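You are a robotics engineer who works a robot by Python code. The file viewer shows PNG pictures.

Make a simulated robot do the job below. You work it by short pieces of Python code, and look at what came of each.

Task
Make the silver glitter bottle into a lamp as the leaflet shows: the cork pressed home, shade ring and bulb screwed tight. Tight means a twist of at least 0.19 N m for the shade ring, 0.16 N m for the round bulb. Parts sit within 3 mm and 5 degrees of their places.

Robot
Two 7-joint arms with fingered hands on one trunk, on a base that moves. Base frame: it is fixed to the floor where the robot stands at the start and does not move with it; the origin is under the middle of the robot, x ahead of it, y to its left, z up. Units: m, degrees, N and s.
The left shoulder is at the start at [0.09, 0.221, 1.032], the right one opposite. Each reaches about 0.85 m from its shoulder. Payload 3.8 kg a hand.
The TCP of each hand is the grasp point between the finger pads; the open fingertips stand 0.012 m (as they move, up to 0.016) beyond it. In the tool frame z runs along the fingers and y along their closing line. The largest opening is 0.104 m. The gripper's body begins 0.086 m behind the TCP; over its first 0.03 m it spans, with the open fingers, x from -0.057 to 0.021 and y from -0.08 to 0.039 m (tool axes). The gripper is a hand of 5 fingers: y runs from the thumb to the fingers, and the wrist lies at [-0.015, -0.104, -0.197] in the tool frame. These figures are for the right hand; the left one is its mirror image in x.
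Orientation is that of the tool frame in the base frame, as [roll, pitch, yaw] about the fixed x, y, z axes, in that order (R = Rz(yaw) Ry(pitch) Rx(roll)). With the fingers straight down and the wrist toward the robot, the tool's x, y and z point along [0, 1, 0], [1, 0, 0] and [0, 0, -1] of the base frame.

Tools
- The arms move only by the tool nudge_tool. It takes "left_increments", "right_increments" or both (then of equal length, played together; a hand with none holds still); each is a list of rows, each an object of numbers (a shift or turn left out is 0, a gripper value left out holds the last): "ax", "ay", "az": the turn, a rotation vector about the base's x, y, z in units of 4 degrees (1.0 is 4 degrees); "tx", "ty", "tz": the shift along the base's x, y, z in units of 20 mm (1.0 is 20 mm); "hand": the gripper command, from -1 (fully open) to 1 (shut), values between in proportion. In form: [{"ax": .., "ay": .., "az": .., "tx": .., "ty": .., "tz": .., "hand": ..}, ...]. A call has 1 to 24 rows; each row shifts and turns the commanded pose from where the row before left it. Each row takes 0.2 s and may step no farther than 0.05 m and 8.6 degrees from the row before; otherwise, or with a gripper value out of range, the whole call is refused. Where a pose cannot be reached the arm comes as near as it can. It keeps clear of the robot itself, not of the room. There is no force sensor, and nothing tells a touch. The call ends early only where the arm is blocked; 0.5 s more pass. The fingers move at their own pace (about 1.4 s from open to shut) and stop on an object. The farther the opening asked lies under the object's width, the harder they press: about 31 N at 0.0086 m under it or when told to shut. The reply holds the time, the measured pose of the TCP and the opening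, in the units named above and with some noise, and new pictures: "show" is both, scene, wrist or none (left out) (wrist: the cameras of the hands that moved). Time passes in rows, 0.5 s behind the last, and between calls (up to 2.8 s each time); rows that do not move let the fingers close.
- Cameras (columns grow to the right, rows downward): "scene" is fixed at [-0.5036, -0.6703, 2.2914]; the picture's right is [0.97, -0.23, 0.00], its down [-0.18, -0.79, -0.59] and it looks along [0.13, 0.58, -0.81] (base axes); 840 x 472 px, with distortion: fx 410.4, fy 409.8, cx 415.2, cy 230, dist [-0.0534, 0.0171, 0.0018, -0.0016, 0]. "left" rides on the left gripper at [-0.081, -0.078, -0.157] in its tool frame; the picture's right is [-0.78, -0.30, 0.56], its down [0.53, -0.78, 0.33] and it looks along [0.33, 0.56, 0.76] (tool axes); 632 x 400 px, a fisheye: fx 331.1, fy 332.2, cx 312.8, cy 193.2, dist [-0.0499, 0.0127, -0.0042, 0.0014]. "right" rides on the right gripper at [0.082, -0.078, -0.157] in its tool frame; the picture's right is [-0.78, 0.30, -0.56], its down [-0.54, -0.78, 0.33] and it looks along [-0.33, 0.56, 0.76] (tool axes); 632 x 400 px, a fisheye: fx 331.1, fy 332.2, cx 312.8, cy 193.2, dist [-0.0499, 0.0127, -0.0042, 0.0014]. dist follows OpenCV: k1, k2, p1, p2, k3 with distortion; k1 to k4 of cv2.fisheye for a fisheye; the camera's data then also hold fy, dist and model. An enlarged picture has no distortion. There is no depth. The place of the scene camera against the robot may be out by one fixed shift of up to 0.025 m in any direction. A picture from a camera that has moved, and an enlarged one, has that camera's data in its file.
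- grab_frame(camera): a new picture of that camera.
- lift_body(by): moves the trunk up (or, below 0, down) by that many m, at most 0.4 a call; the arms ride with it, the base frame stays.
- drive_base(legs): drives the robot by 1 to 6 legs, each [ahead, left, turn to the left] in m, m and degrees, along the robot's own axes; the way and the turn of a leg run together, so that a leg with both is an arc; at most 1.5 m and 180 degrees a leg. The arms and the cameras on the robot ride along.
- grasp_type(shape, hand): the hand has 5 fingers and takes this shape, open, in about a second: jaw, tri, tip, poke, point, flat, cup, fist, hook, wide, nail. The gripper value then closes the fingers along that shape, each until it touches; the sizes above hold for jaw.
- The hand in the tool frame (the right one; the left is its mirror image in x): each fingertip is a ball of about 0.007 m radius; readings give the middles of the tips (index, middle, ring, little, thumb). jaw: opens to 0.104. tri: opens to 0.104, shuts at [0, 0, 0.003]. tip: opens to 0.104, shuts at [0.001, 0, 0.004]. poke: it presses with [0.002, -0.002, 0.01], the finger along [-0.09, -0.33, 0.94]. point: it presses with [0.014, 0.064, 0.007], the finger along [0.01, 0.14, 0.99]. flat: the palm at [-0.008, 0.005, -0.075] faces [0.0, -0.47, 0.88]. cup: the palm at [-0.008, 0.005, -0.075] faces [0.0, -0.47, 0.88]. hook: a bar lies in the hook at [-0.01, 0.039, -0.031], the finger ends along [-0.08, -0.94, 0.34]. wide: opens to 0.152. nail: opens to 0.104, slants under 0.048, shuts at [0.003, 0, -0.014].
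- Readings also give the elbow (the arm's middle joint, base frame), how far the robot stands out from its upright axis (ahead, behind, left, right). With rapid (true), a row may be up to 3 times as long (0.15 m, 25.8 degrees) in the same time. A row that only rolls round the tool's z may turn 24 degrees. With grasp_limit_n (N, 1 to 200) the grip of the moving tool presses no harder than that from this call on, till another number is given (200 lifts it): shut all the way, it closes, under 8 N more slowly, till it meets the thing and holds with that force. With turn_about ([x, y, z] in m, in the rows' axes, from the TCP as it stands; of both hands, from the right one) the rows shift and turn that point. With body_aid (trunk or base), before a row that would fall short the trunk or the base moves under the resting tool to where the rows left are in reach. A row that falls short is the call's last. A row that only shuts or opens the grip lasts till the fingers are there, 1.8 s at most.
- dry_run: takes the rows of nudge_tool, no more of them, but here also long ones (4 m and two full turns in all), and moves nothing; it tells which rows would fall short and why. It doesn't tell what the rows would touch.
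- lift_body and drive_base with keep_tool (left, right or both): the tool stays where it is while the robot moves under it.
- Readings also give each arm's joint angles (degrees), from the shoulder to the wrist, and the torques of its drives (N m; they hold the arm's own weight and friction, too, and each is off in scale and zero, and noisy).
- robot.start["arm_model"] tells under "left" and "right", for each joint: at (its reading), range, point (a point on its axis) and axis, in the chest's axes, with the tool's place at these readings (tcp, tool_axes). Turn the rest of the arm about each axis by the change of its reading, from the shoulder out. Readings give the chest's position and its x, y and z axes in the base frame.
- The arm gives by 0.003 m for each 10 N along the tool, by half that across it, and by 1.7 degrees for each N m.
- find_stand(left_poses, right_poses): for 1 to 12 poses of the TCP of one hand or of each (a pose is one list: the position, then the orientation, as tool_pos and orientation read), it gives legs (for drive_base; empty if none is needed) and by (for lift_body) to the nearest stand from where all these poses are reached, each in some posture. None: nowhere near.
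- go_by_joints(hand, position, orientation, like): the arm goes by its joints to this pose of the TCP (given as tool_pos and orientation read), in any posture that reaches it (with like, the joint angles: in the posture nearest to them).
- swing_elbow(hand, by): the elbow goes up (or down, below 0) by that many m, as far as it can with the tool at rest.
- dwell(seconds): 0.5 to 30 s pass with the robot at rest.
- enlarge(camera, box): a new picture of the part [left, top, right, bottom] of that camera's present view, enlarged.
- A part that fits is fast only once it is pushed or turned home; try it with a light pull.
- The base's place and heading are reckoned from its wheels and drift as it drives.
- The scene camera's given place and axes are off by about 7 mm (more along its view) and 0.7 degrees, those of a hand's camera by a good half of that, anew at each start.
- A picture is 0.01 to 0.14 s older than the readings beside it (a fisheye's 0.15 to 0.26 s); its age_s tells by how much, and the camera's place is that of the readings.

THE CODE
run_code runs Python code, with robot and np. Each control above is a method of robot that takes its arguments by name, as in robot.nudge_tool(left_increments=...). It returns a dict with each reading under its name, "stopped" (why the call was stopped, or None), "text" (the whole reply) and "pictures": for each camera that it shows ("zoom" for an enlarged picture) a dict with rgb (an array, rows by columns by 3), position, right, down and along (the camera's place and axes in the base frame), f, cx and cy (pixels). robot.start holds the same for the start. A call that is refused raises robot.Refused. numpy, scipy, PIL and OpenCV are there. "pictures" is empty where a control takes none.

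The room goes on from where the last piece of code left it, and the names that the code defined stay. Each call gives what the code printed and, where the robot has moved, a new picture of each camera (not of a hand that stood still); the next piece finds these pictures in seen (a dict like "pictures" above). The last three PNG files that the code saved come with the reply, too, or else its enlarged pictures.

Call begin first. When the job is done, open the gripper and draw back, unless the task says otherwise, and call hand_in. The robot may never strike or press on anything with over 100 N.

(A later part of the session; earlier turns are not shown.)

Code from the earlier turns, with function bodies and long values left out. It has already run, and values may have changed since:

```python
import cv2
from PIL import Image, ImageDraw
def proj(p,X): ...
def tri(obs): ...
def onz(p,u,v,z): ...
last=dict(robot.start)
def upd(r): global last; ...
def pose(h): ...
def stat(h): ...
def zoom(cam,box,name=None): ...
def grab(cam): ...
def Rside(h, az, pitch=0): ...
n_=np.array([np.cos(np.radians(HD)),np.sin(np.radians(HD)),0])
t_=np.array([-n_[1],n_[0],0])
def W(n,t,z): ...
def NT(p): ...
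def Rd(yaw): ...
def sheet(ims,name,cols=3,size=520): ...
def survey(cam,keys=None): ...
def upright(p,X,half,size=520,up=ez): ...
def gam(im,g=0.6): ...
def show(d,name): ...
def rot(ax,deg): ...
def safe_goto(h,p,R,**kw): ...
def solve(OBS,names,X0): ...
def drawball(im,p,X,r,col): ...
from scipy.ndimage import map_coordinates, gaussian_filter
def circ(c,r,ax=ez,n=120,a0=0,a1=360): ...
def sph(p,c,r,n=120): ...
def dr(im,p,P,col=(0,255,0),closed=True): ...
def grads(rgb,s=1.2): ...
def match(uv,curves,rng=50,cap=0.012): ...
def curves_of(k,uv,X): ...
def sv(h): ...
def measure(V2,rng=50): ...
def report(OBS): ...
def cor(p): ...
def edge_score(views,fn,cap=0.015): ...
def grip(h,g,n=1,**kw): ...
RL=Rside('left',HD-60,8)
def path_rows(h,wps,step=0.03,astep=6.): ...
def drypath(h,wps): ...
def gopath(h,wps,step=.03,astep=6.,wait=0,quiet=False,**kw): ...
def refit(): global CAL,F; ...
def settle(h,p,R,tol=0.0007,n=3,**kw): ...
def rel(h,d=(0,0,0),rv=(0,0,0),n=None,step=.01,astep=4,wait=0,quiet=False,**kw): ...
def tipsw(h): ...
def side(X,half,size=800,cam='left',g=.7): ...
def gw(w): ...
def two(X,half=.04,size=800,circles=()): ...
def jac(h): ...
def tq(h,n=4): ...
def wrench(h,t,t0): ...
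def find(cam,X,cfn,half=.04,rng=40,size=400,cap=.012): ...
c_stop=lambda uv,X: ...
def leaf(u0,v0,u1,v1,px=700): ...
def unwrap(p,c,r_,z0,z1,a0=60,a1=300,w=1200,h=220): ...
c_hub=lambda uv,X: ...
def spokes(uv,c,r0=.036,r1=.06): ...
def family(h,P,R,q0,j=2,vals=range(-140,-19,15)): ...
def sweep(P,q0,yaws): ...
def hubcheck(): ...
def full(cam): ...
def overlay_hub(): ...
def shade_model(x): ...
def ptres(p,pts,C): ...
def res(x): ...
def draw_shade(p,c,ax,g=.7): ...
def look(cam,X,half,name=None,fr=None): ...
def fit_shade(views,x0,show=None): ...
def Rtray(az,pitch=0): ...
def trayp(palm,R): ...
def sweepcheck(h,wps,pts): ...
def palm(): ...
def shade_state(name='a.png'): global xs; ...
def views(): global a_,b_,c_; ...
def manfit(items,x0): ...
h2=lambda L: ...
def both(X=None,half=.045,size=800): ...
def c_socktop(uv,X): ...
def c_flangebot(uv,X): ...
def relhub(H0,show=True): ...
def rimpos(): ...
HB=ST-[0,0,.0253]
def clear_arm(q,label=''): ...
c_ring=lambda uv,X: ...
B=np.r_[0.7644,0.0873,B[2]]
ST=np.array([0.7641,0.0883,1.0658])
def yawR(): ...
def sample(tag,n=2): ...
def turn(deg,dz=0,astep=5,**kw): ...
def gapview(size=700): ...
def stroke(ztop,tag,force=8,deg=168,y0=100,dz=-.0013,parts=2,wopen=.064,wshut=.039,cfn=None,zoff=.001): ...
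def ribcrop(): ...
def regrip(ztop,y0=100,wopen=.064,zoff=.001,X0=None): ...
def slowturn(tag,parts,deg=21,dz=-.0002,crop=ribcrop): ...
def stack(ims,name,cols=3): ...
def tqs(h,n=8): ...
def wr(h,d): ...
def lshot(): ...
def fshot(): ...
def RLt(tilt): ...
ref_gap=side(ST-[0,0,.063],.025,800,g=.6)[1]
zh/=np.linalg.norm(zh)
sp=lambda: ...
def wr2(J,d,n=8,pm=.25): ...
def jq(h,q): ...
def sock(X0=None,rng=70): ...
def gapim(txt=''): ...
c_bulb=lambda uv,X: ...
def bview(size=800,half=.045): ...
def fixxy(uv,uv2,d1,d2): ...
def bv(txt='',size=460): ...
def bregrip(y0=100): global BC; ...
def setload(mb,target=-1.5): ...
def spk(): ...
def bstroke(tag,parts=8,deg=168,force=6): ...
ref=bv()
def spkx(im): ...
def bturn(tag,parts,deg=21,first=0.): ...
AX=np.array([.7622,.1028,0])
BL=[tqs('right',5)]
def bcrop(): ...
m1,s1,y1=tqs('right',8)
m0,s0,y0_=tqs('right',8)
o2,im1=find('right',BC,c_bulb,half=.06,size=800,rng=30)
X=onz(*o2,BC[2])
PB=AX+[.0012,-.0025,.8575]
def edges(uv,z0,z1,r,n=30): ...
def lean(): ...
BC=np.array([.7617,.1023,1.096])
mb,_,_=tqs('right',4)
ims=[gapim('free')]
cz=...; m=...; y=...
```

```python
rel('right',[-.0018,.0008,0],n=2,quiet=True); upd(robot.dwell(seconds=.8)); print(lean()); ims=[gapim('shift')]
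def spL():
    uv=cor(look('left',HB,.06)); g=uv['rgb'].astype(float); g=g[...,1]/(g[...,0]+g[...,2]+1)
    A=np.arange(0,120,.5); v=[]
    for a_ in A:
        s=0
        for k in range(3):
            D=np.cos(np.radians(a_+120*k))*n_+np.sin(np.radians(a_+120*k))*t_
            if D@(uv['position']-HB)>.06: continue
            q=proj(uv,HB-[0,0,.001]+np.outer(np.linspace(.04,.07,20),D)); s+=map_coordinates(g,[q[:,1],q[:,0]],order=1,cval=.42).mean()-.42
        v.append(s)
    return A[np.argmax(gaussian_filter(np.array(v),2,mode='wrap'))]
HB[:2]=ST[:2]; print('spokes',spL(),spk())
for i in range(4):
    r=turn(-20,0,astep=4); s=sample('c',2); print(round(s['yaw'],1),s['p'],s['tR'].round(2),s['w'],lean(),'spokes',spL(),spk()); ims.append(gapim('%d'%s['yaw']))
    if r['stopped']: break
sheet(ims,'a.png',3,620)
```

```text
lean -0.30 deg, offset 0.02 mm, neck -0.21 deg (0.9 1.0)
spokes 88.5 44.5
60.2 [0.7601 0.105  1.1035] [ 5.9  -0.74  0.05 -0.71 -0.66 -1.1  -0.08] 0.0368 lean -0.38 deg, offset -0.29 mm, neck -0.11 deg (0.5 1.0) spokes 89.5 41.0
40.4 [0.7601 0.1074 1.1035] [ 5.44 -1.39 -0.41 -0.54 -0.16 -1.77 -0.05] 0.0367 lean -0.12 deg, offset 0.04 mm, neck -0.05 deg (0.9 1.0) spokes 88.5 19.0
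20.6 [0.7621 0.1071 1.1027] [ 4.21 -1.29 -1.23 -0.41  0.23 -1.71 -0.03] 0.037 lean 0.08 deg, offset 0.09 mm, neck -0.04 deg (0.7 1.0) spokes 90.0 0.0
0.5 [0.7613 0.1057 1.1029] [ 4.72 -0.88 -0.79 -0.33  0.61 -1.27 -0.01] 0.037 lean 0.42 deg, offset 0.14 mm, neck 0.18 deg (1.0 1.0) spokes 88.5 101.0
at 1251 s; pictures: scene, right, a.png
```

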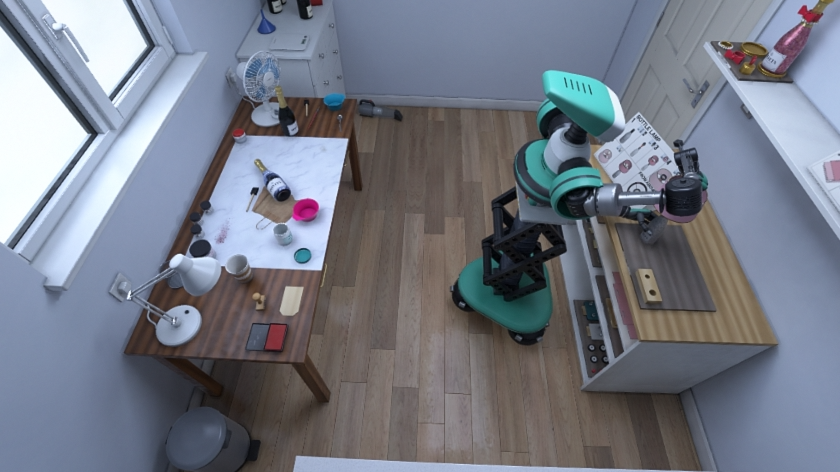

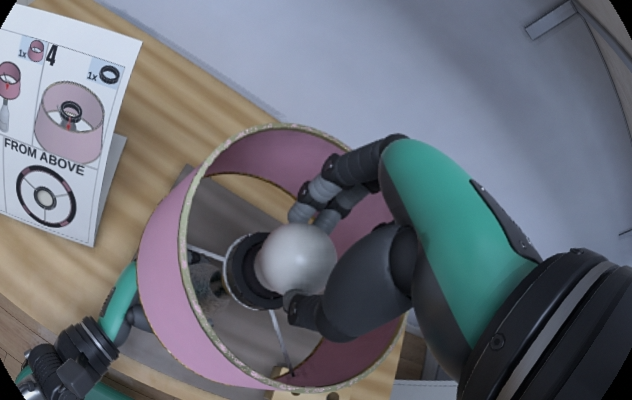

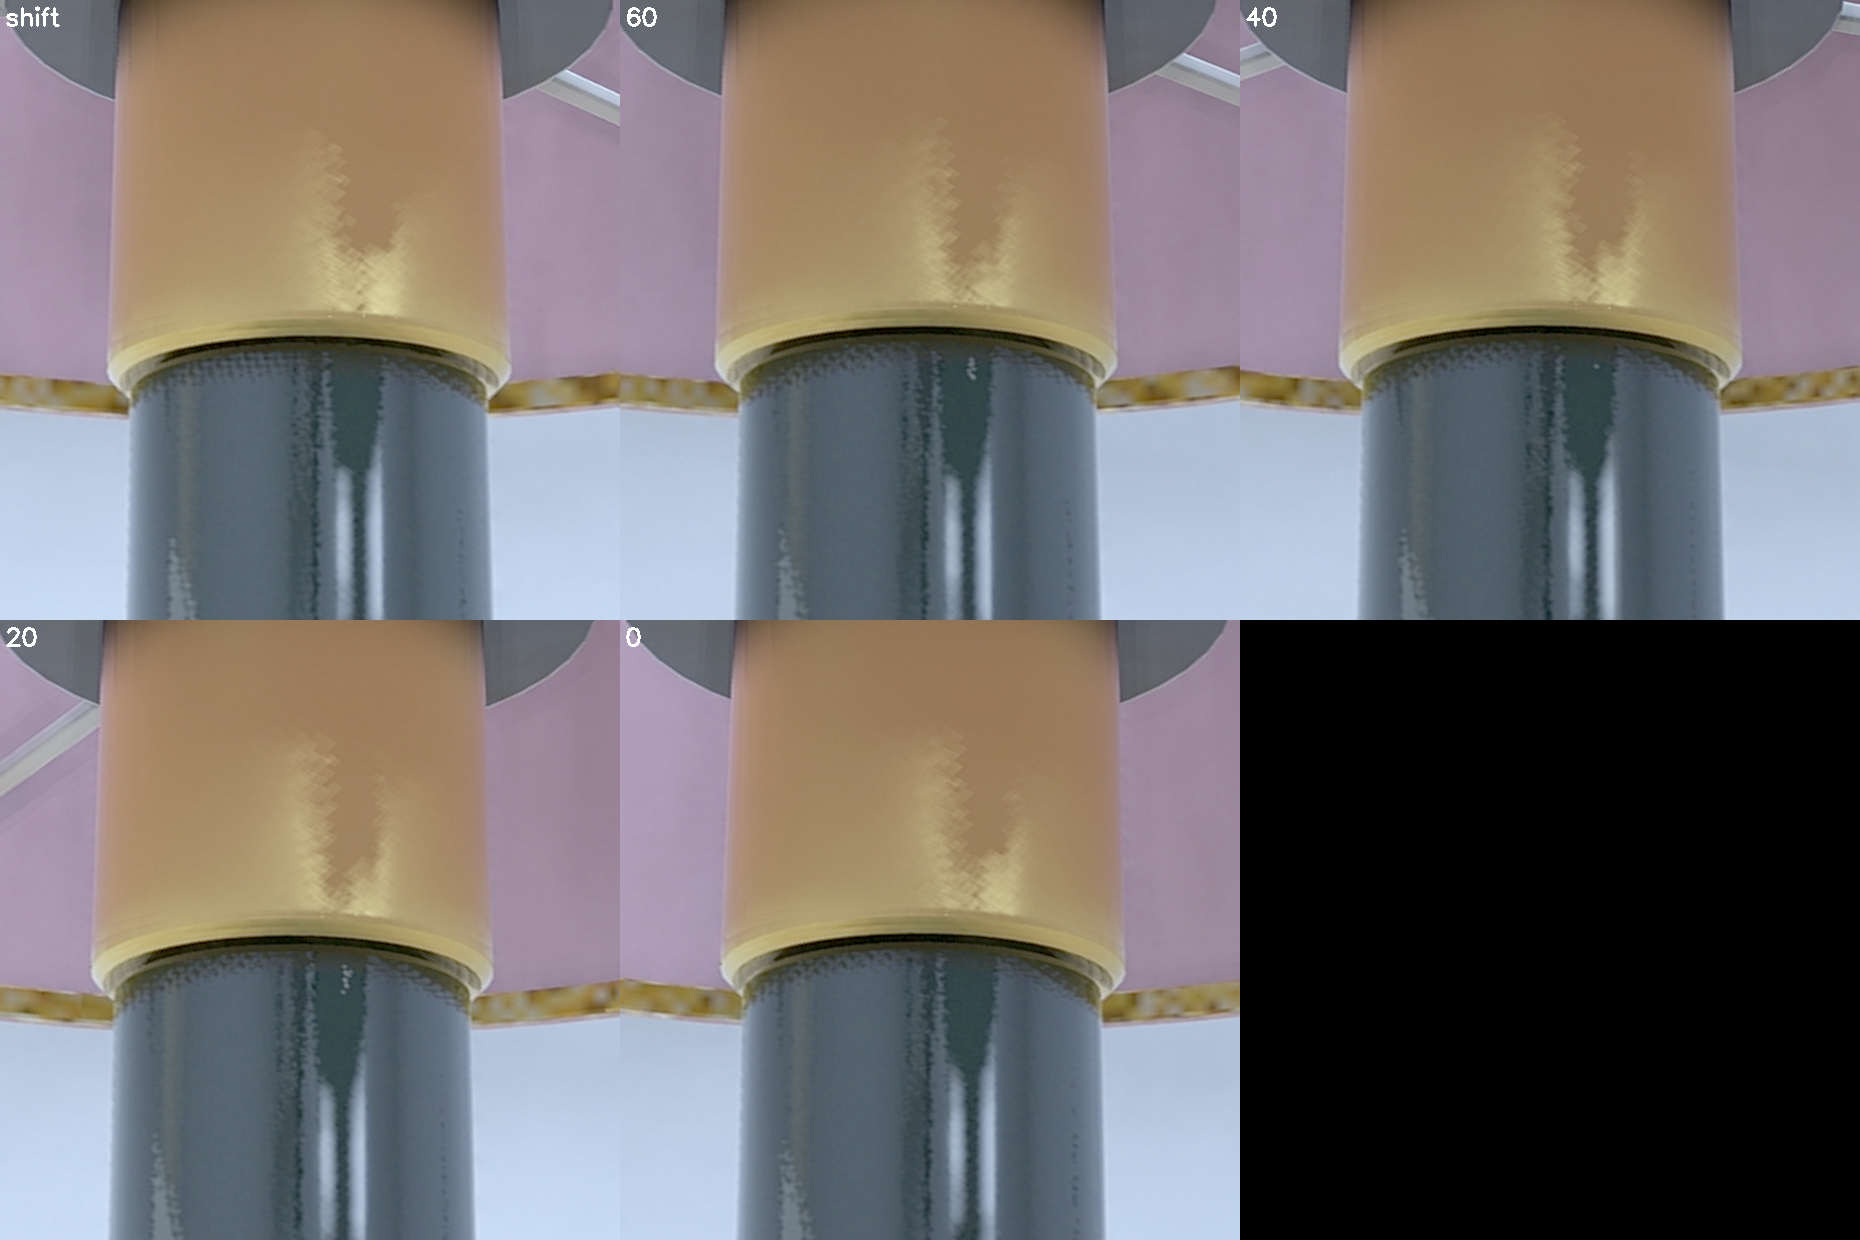

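```python
ims=[]
rel('right',[-.0006,.0006,-.001],n=2,quiet=True)
r=turn(-22,0,astep=4); s=sample('c',2); HB[:2]=s['p'][:2]; a=spk(); print(round(s['yaw'],1),s['p'],s['tR'].round(2),s['w'],lean(),'spokes',a); ims.append(gapim('%d'%s['yaw']))
d=np.clip(a-57,15,26)
r=turn(-d,0,astep=4); s=sample('c',2); HB[:2]=s['p'][:2]; a=spk(); print(round(s['yaw'],1),s['p'],s['tR'].round(2),s['w'],lean(),'spokes',a); ims.append(gapim('%d'%s['yaw']))
ims.append(side(HB,.075,620,'right',.6)[1])
sheet(ims,'a.png',3,620)
```

```text
-21.7 [0.762  0.1064 1.1022] [ 4.11  0.17 -0.88  0.06  0.85 -0.77 -0.03] 0.0374 lean 0.33 deg, offset 0.06 mm, neck 0.18 deg (1.0 1.0) spokes 80.0
-44.6 [0.7603 0.1055 1.1018] [ 3.58  0.38 -0.15  1.02  1.4  -0.32 -0.09] 0.0374 lean 0.57 deg, offset 0.22 mm, neck 0.09 deg (0.7 1.0) spokes 57.0
at 1257 s; pictures: scene, right, a.png
```

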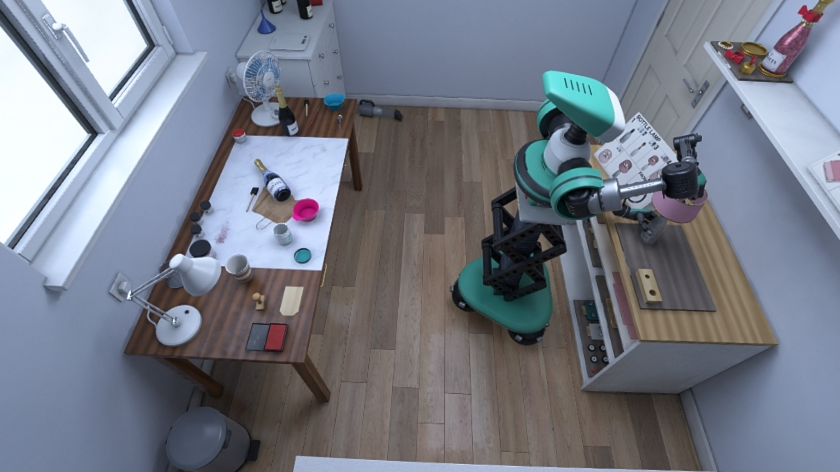

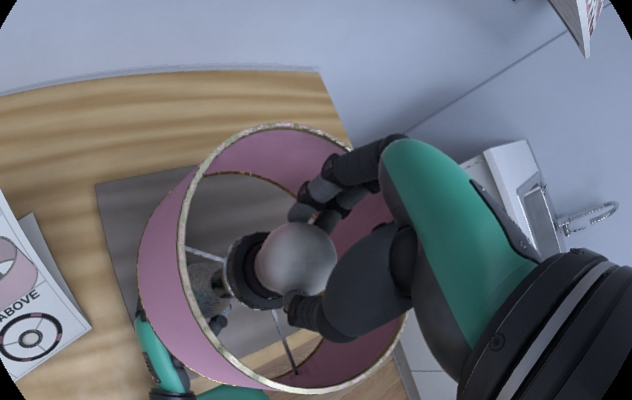

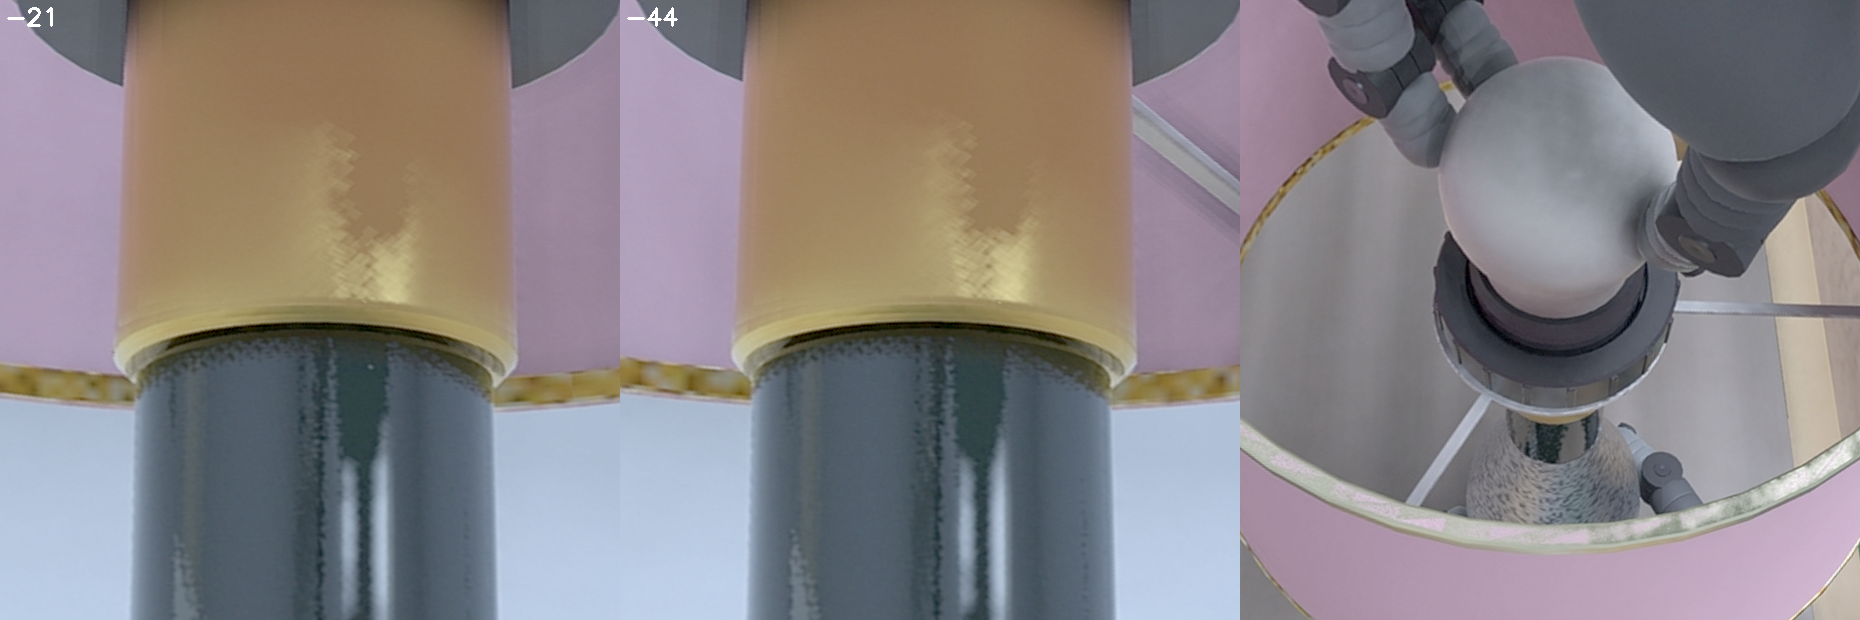

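```python
rel('right',[.0006,.0007,-.004],n=2,quiet=True); s=sample('c',2); print(s['p'],s['tR'].round(2),s['w'],lean()); ims=[gapim('press')]
rel('right',[0,0,.012],n=5,quiet=True); s=sample('c',2); print(s['p'],s['tR'].round(2),s['w'],lean()); ims.append(gapim('eased'))
grip('right',gw(.062),n=1); rel('right',[0,0,.006],n=2,wait=.8); print(lean()); ims.append(gapim('free'))
sheet(ims,'a.png',3,620)
new_gap=side(np.array([.7612,.1035,1.0028]),.025,800,g=.6)[1]
sheet([ref_gap,new_gap],'b.png',2,800)
```

```text
[0.7605 0.1059 1.1019] [ 0.93 -0.48 -1.97  1.84  2.   -0.07 -0.26] 0.0381 lean -0.46 deg, offset 0.19 mm, neck 0.21 deg (0.6 1.0)
[0.7617 0.1052 1.1022] [ 9.17  1.78  3.79 -1.68  0.18 -0.69 -0.01] 0.0371 lean -0.77 deg, offset 0.31 mm, neck -0.14 deg (0.6 1.0)
right pos [0.7603 0.1077 1.1054] ori [-179.6, 0.1, 28.6] w 0.0618 q [122.2, 7.5, -116.3, 85.3, 88.5, -88.7, 116.7] tq [12.21, 2.23, 6.36, -2.9, -0.6, -0.47, 0.01] t 1264.2
lean -0.04 deg, offset 0.10 mm, neck -0.09 deg (0.6 1.0)
at 1264 s; pictures: scene, right, a.png, b.png
```

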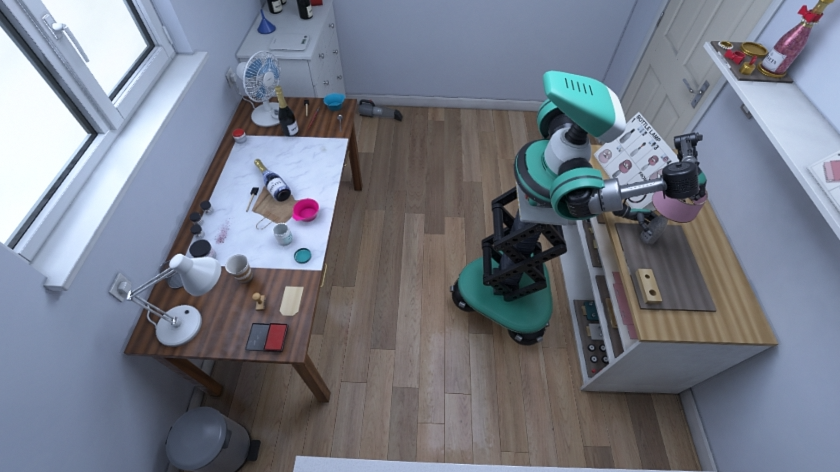

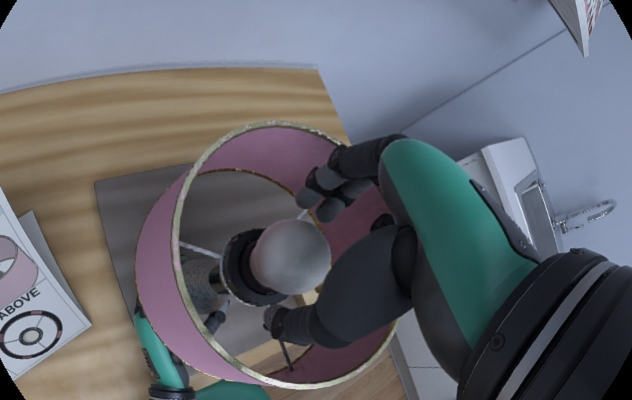

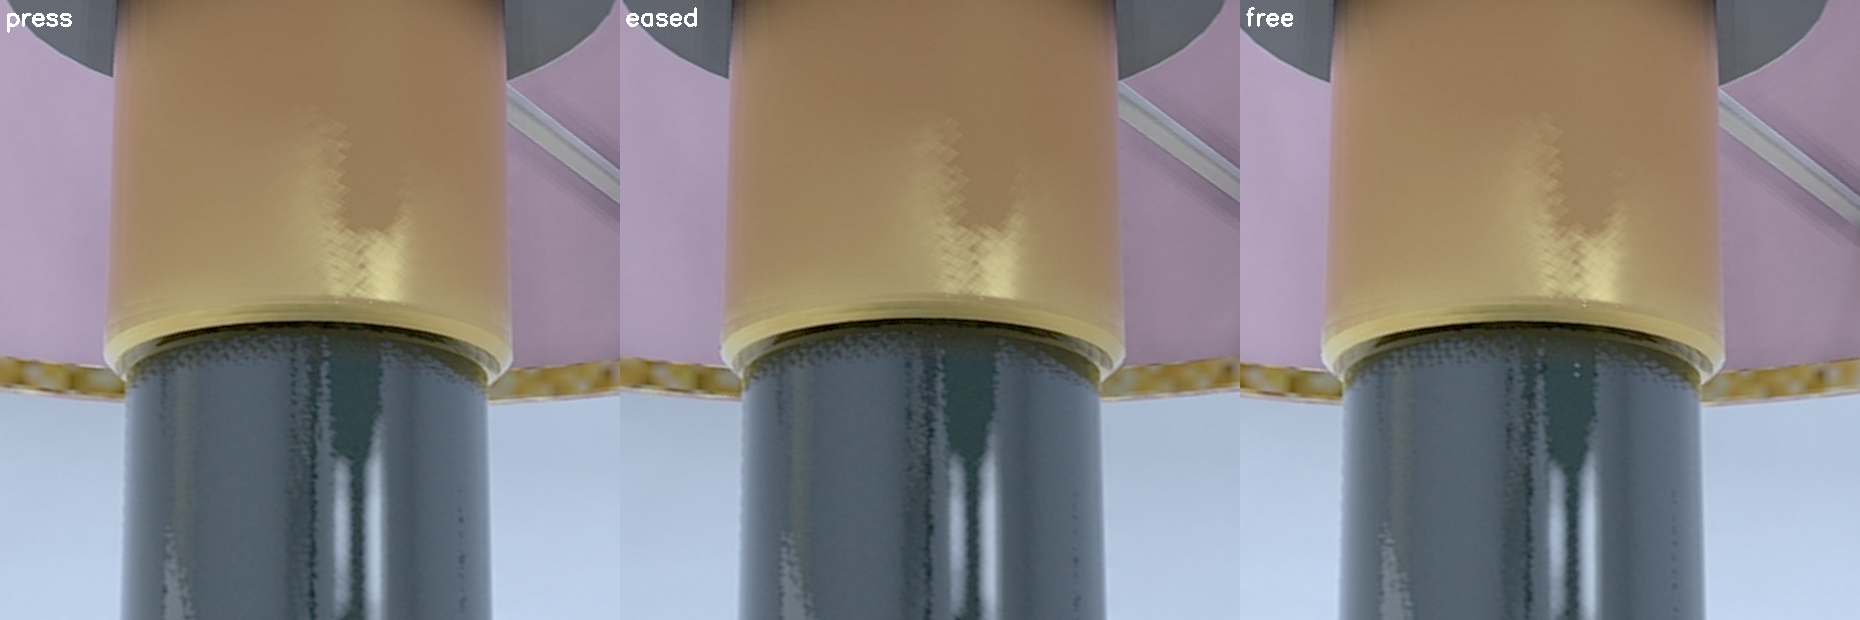

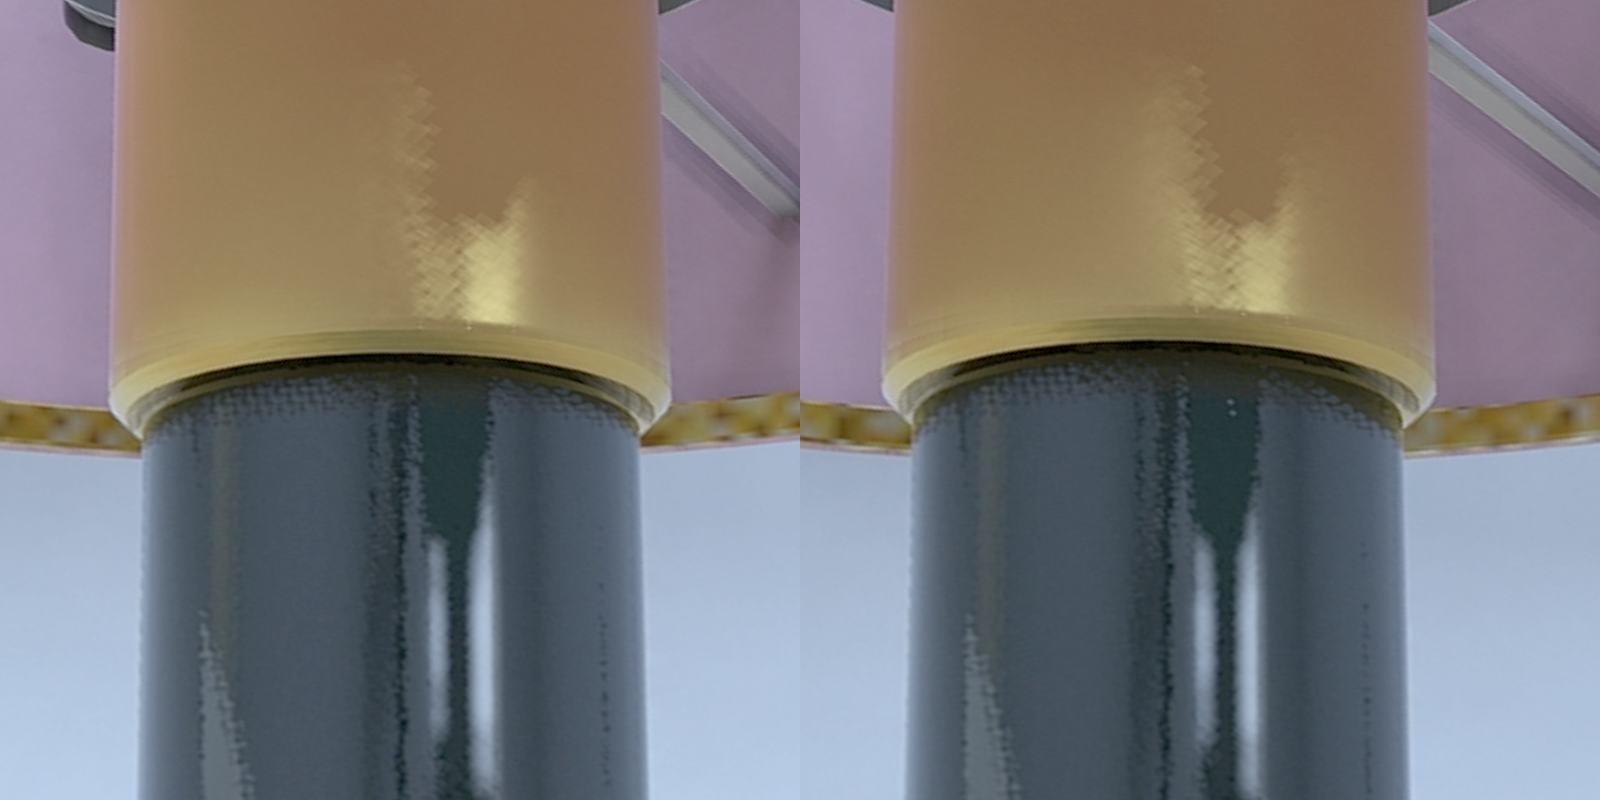

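```python
rel('right',[0,0,.08],step=.012,wait=.8)
ST[:2]=[.7612,.1035]
i1=bv('now'); i0=ref
obs=[];ims=[]
for yy in (-45,20,85):
    turn(yy-yawR(),astep=7); upd(robot.dwell(seconds=.8)); o,im=find('right',np.array([.7612,.1035,1.094]),c_bulb,half=.09,size=700,rng=20); obs.append(o); ims.append(im)
print('bulb centre',tri(obs))
sheet([i0,i1],'b.png',2,700); sheet(ims,'a.png',3,620)
```

```text
right pos [0.7612 0.1048 1.1841] ori [-179.8, 0.0, 28.5] w 0.0618 q [128.0, 8.2, -111.9, 80.9, 92.5, -94.4, 109.4] tq [11.52, 2.53, 5.94, -3.0, -0.61, -0.35, 0.0] t 1266.8
bulb centre (array([0.7613, 0.1052, 1.0934]), [0.0004, 0.0004, 0.0005])
at 1274 s; pictures: scene, right, b.png, a.png
```

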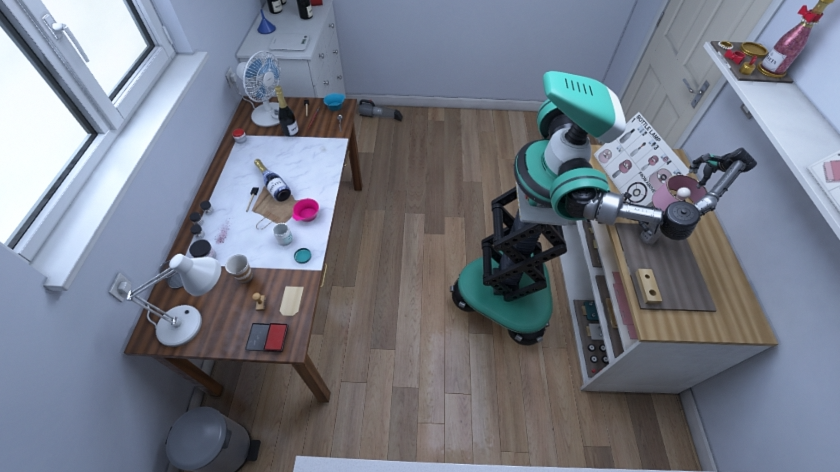

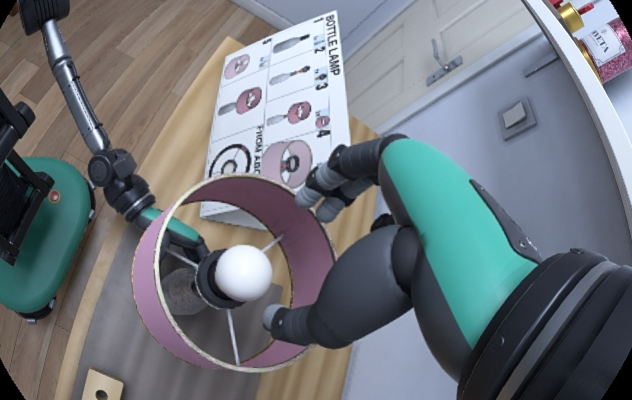

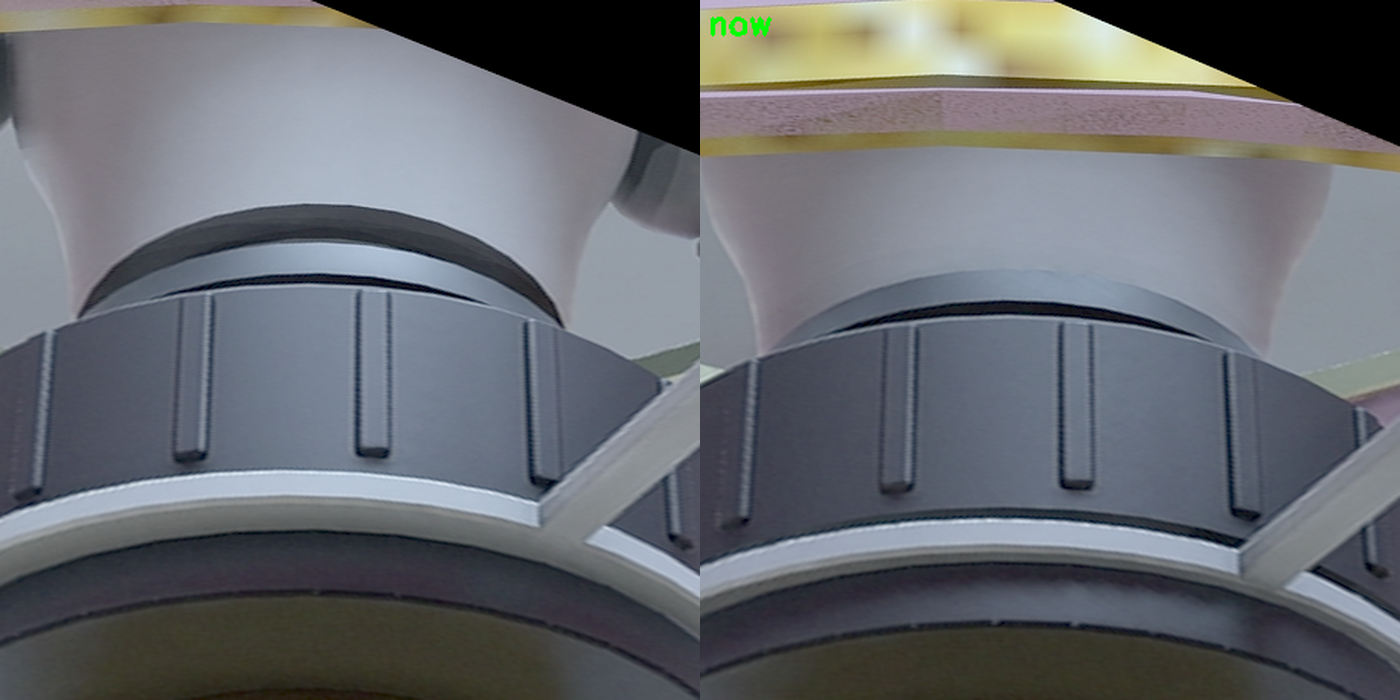

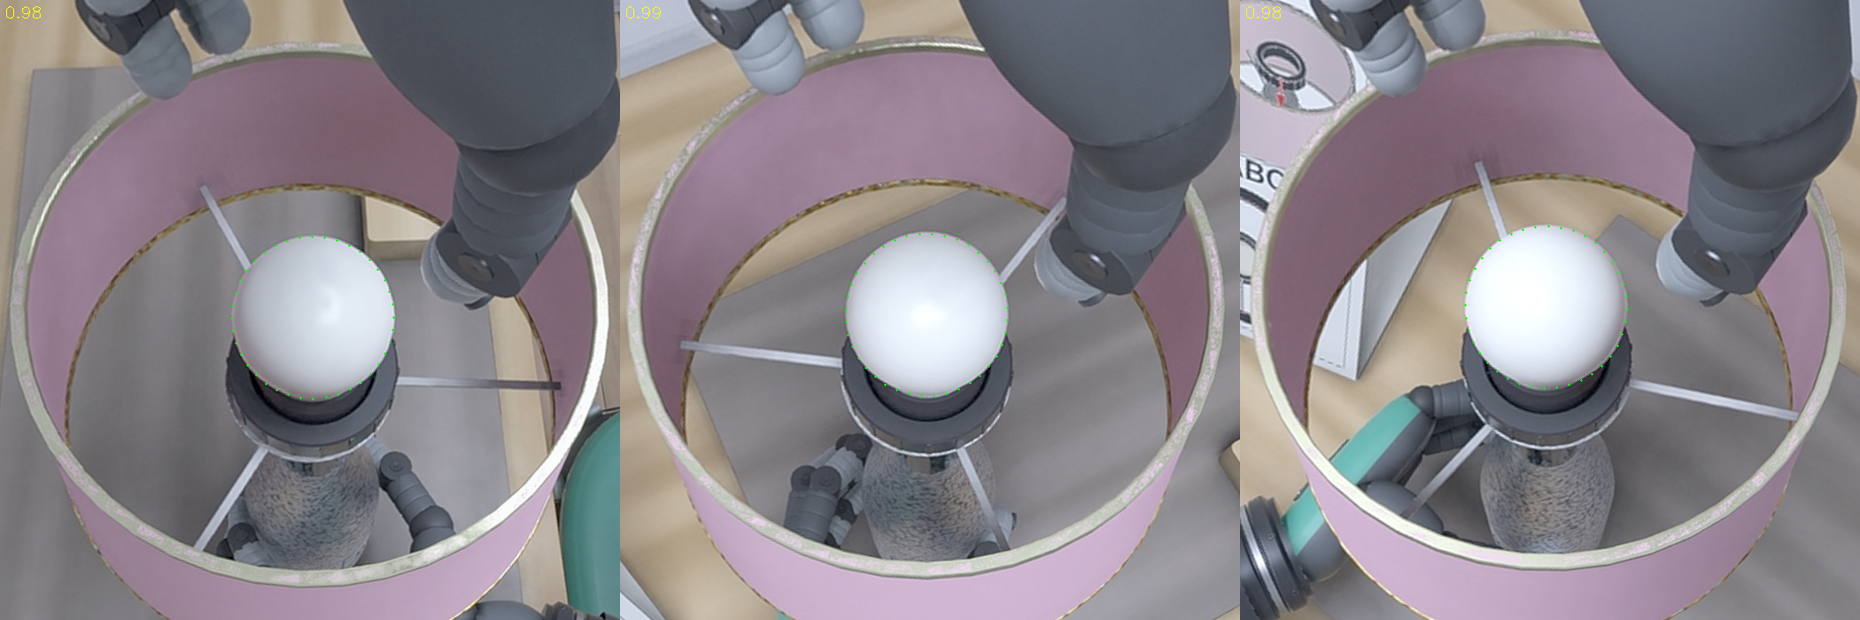

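```python
c_top=lambda uv,X:[circ(X,.0755)]
ob=[]
for (uv,_,_) in obs:
    X0=np.array([.7613,.1052,1.119]); s_,sc_,P=match(uv,c_top(uv,X0),20,.012); u=proj(uv,X0)[0]+s_; ob.append((uv,u[0],u[1]))
print('shade top centre',tri(ob))
grip('left',gw(.064)); grip('left',gw(.072)); upd(robot.dwell(seconds=.5)); grip('left',-1)
rel('left',-RL[:,2]*.13,step=.015,wait=.5)
gopath('right',[(np.r_[ST[:2],1.2],Rd(30)),(W(.60,.02,1.2),Rd(0)),(W(.56,-.02,1.05),Rd(0))],step=.025,wait=1.)
grip('right',-1)
upd(robot.dwell(seconds=2))
uv,i1=side(np.array([ST[0],ST[1],.95]),.2,900,'left',.75)
try:
    uv2,i2=side(np.array([ST[0],ST[1],.95]),.2,900,'right',.75)
except Exception as e:
    print(e); i2=0*i1
sheet([i1,i2],'a.png',2,900)
z=look('scene',ST-[0,0,.12],.3,'sc.png')
print(lean())
```

```text
shade top centre (array([0.762, 0.105, 1.12 ]), [0.0007, 0.0006, 0.0004])
left pos [0.7313 0.2267 0.873 ] ori [179.0, 81.8, 102.6] w 0.0947 q [-11.1, 27.5, -23.8, 101.8, 54.8, 7.4, 49.5] tq [6.2, 2.69, 2.94, 6.5, -0.18, 0.95, 0.05] t 1284.6
right pos [ 0.5339 -0.1756  1.0488] ori [-180.0, -0.1, 73.5] w 0.0618 q [123.1, 105.8, -117.3, 135.4, 65.7, -65.7, 34.8] tq [4.14, -6.36, 7.69, 1.12, -0.3, 0.9, 0.0] t 1293.4
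'NoneType' object has no attribute 'get'
lean 0.21 deg, offset 0.02 mm, neck -0.23 deg (0.9 1.0)
at 1305 s; pictures: scene, right, left, a.png, sc.png
```

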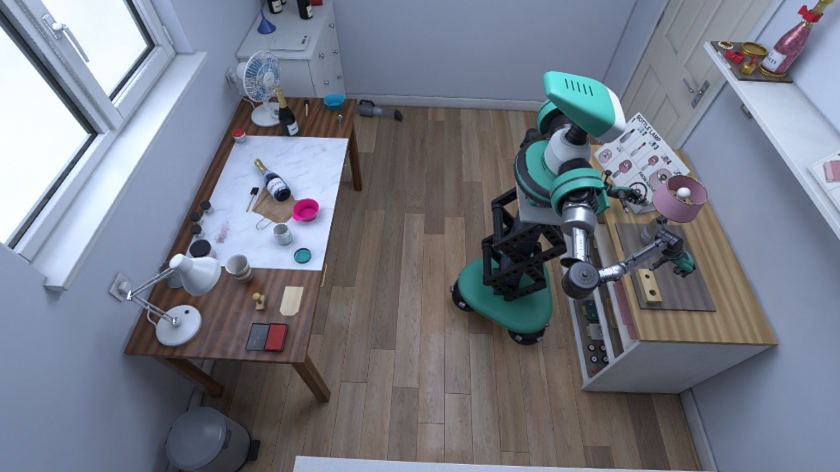

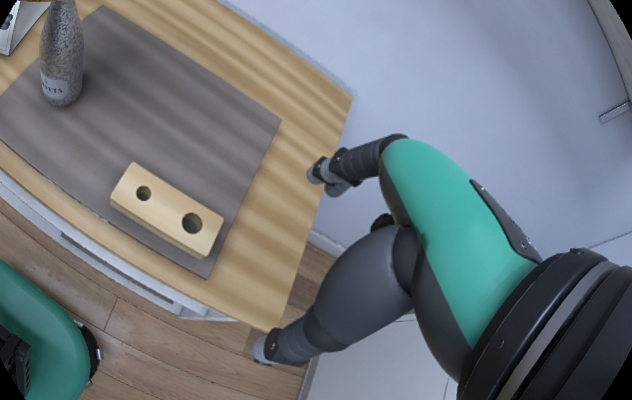

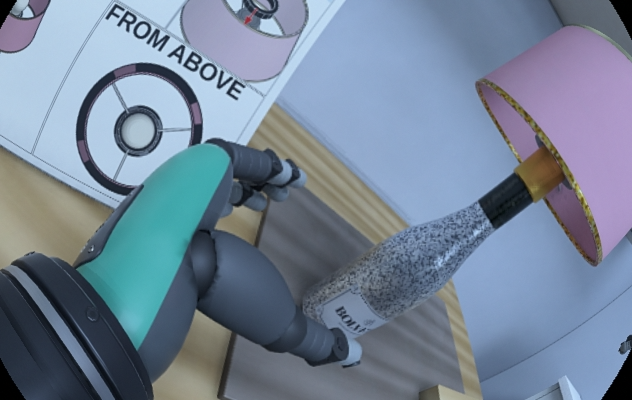

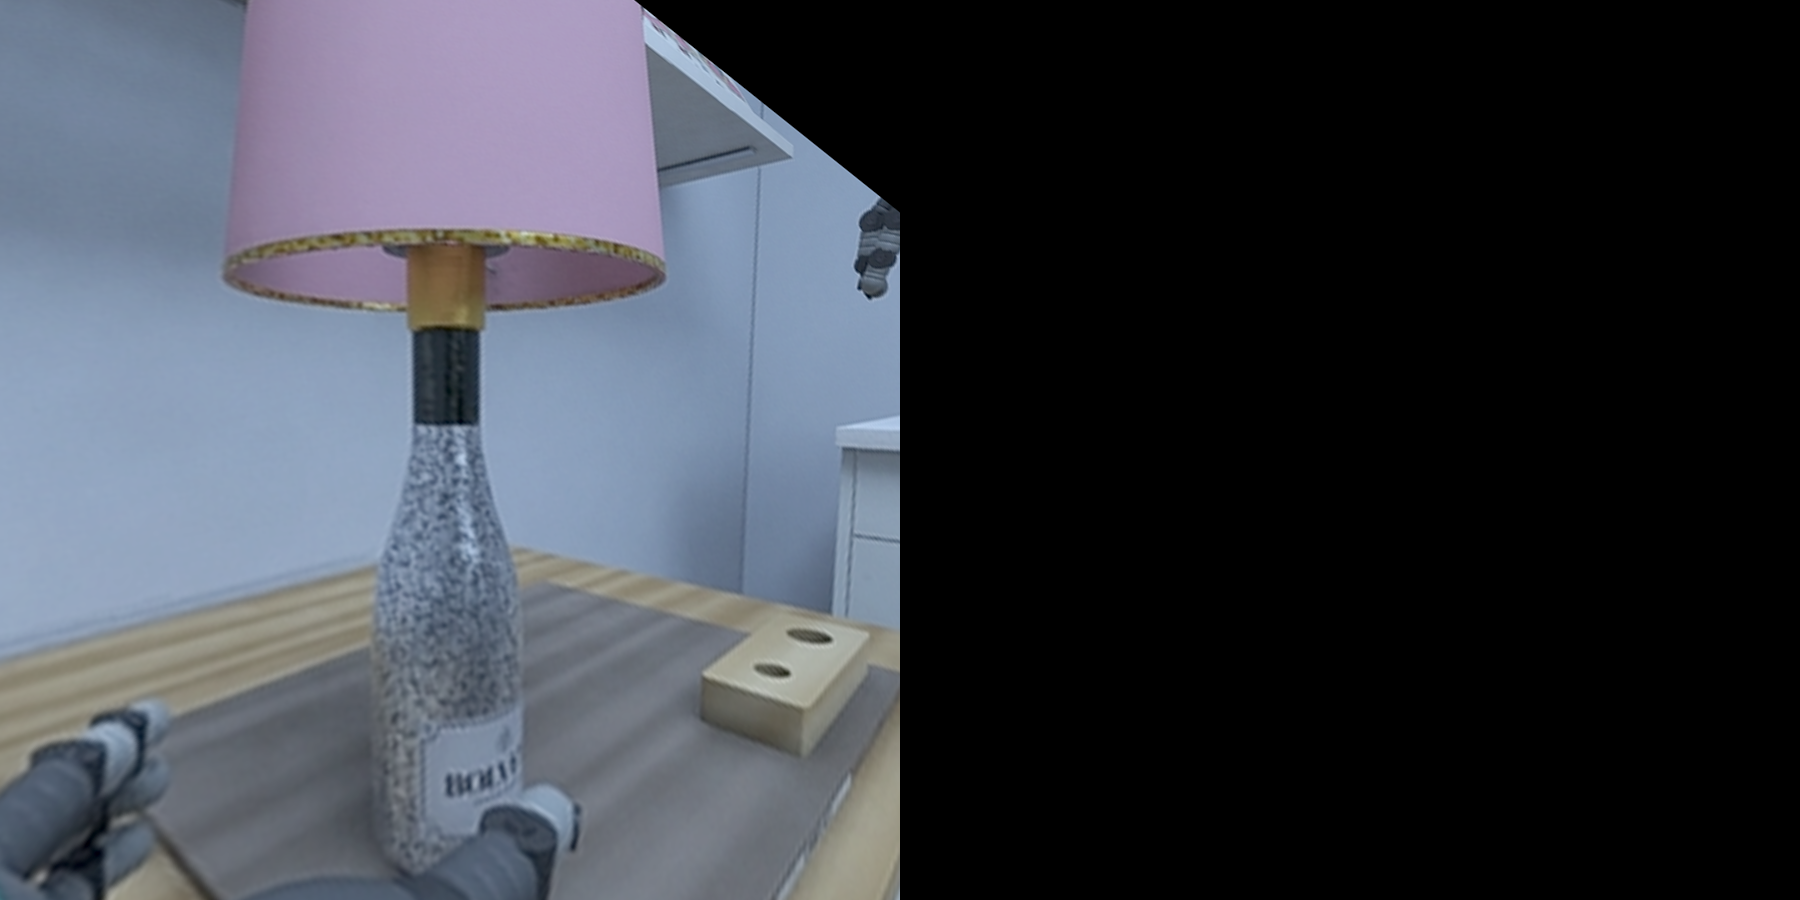

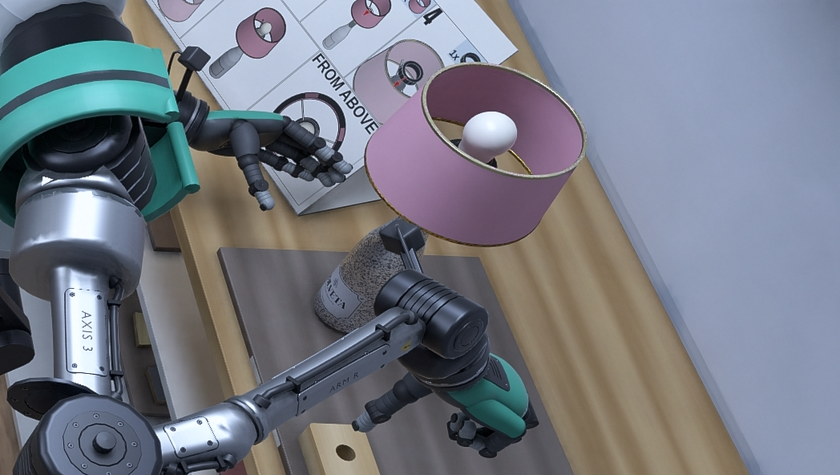

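```python
upd(robot.dwell(seconds=3))
a0=robot.start['pictures']['scene']['rgb']; a1=grab('scene')['rgb']
up=lambda a: cv2.resize(a[20:420,520:840],None,fx=2.6,fy=2.6,interpolation=cv2.INTER_CUBIC)
Image.fromarray(np.hstack([up(a0),up(a1)])).save('a.png')
print('bottle moved',np.linalg.norm(np.array(B[:2])-[.7613,.1045]), lean())
```

```text
bottle moved 0.017477127910500618 lean 0.23 deg, offset 0.01 mm, neck -0.24 deg (0.9 1.0)
at 1312 s; pictures: scene, a.png
```

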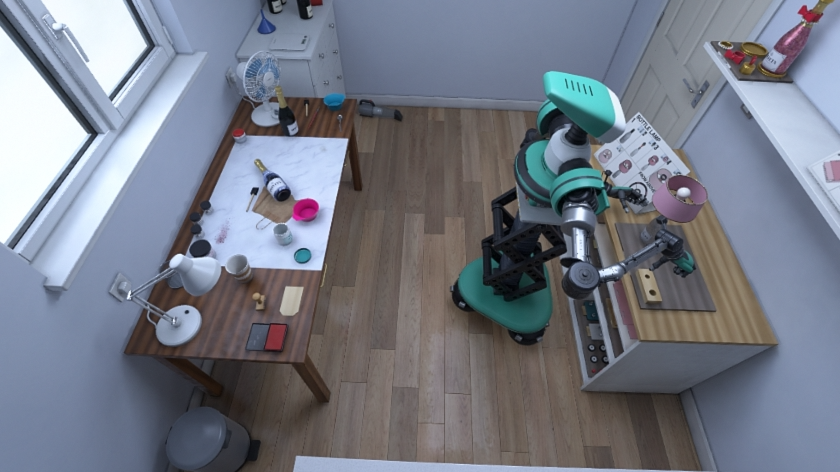

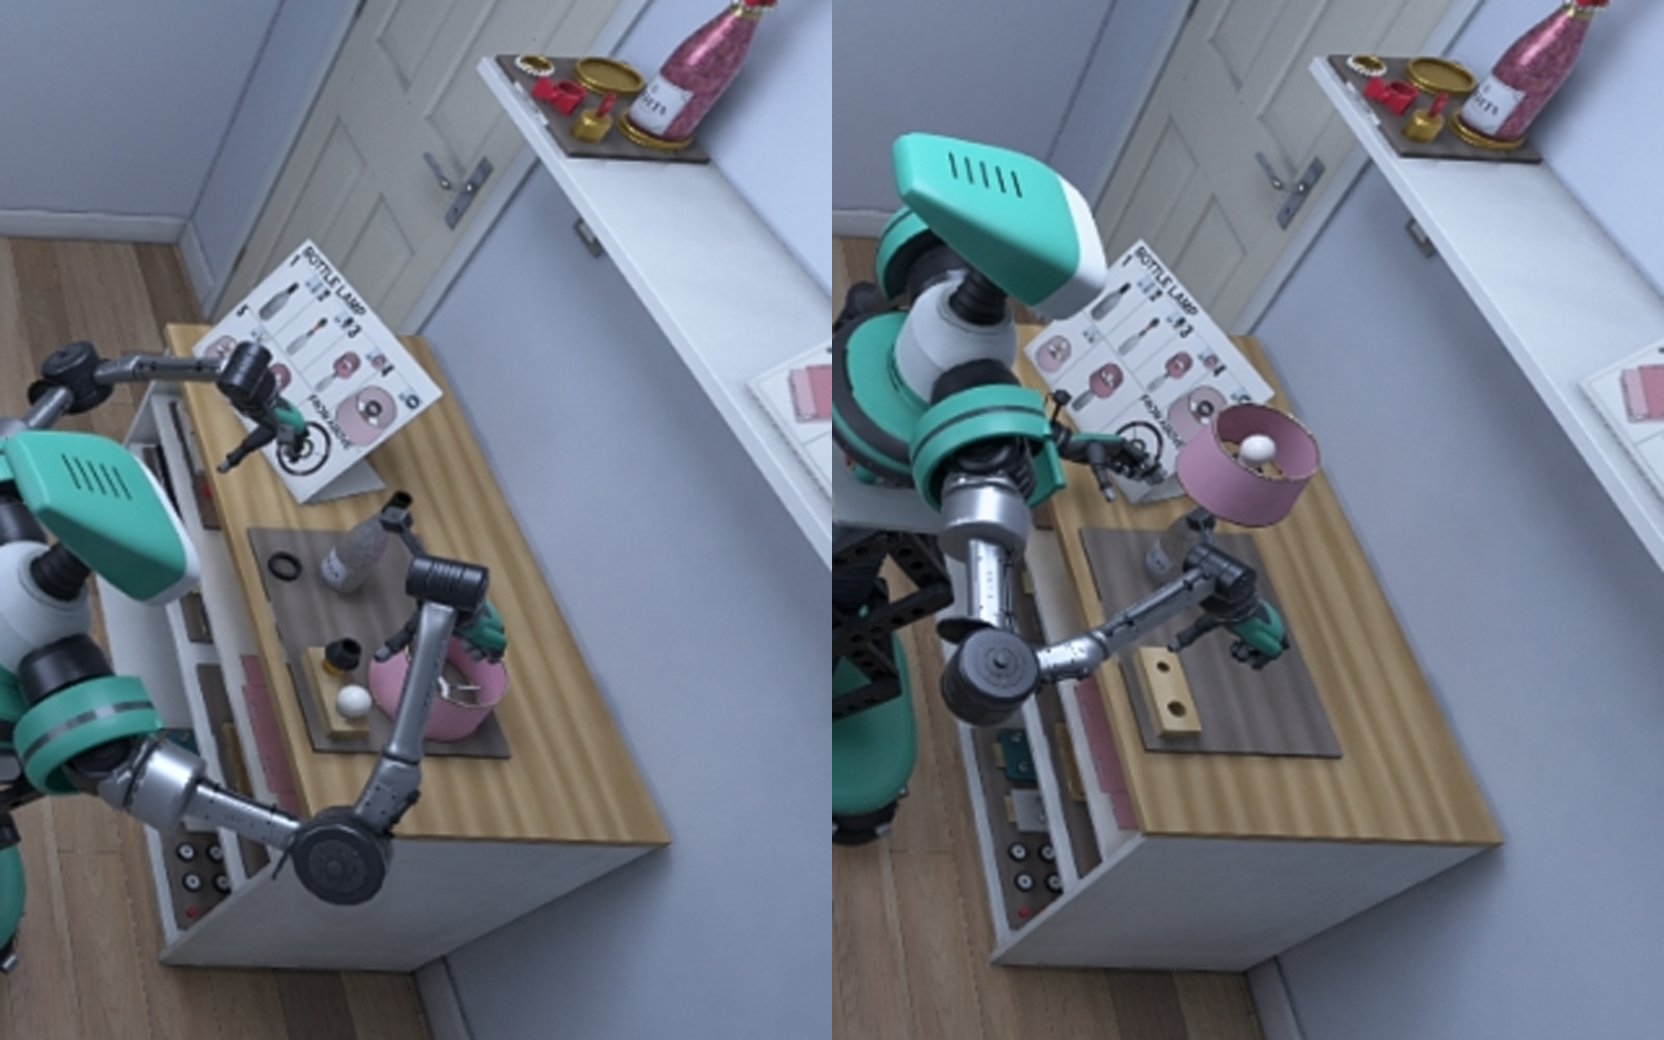

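Request:
hand_in()

```text
Handed in.
```

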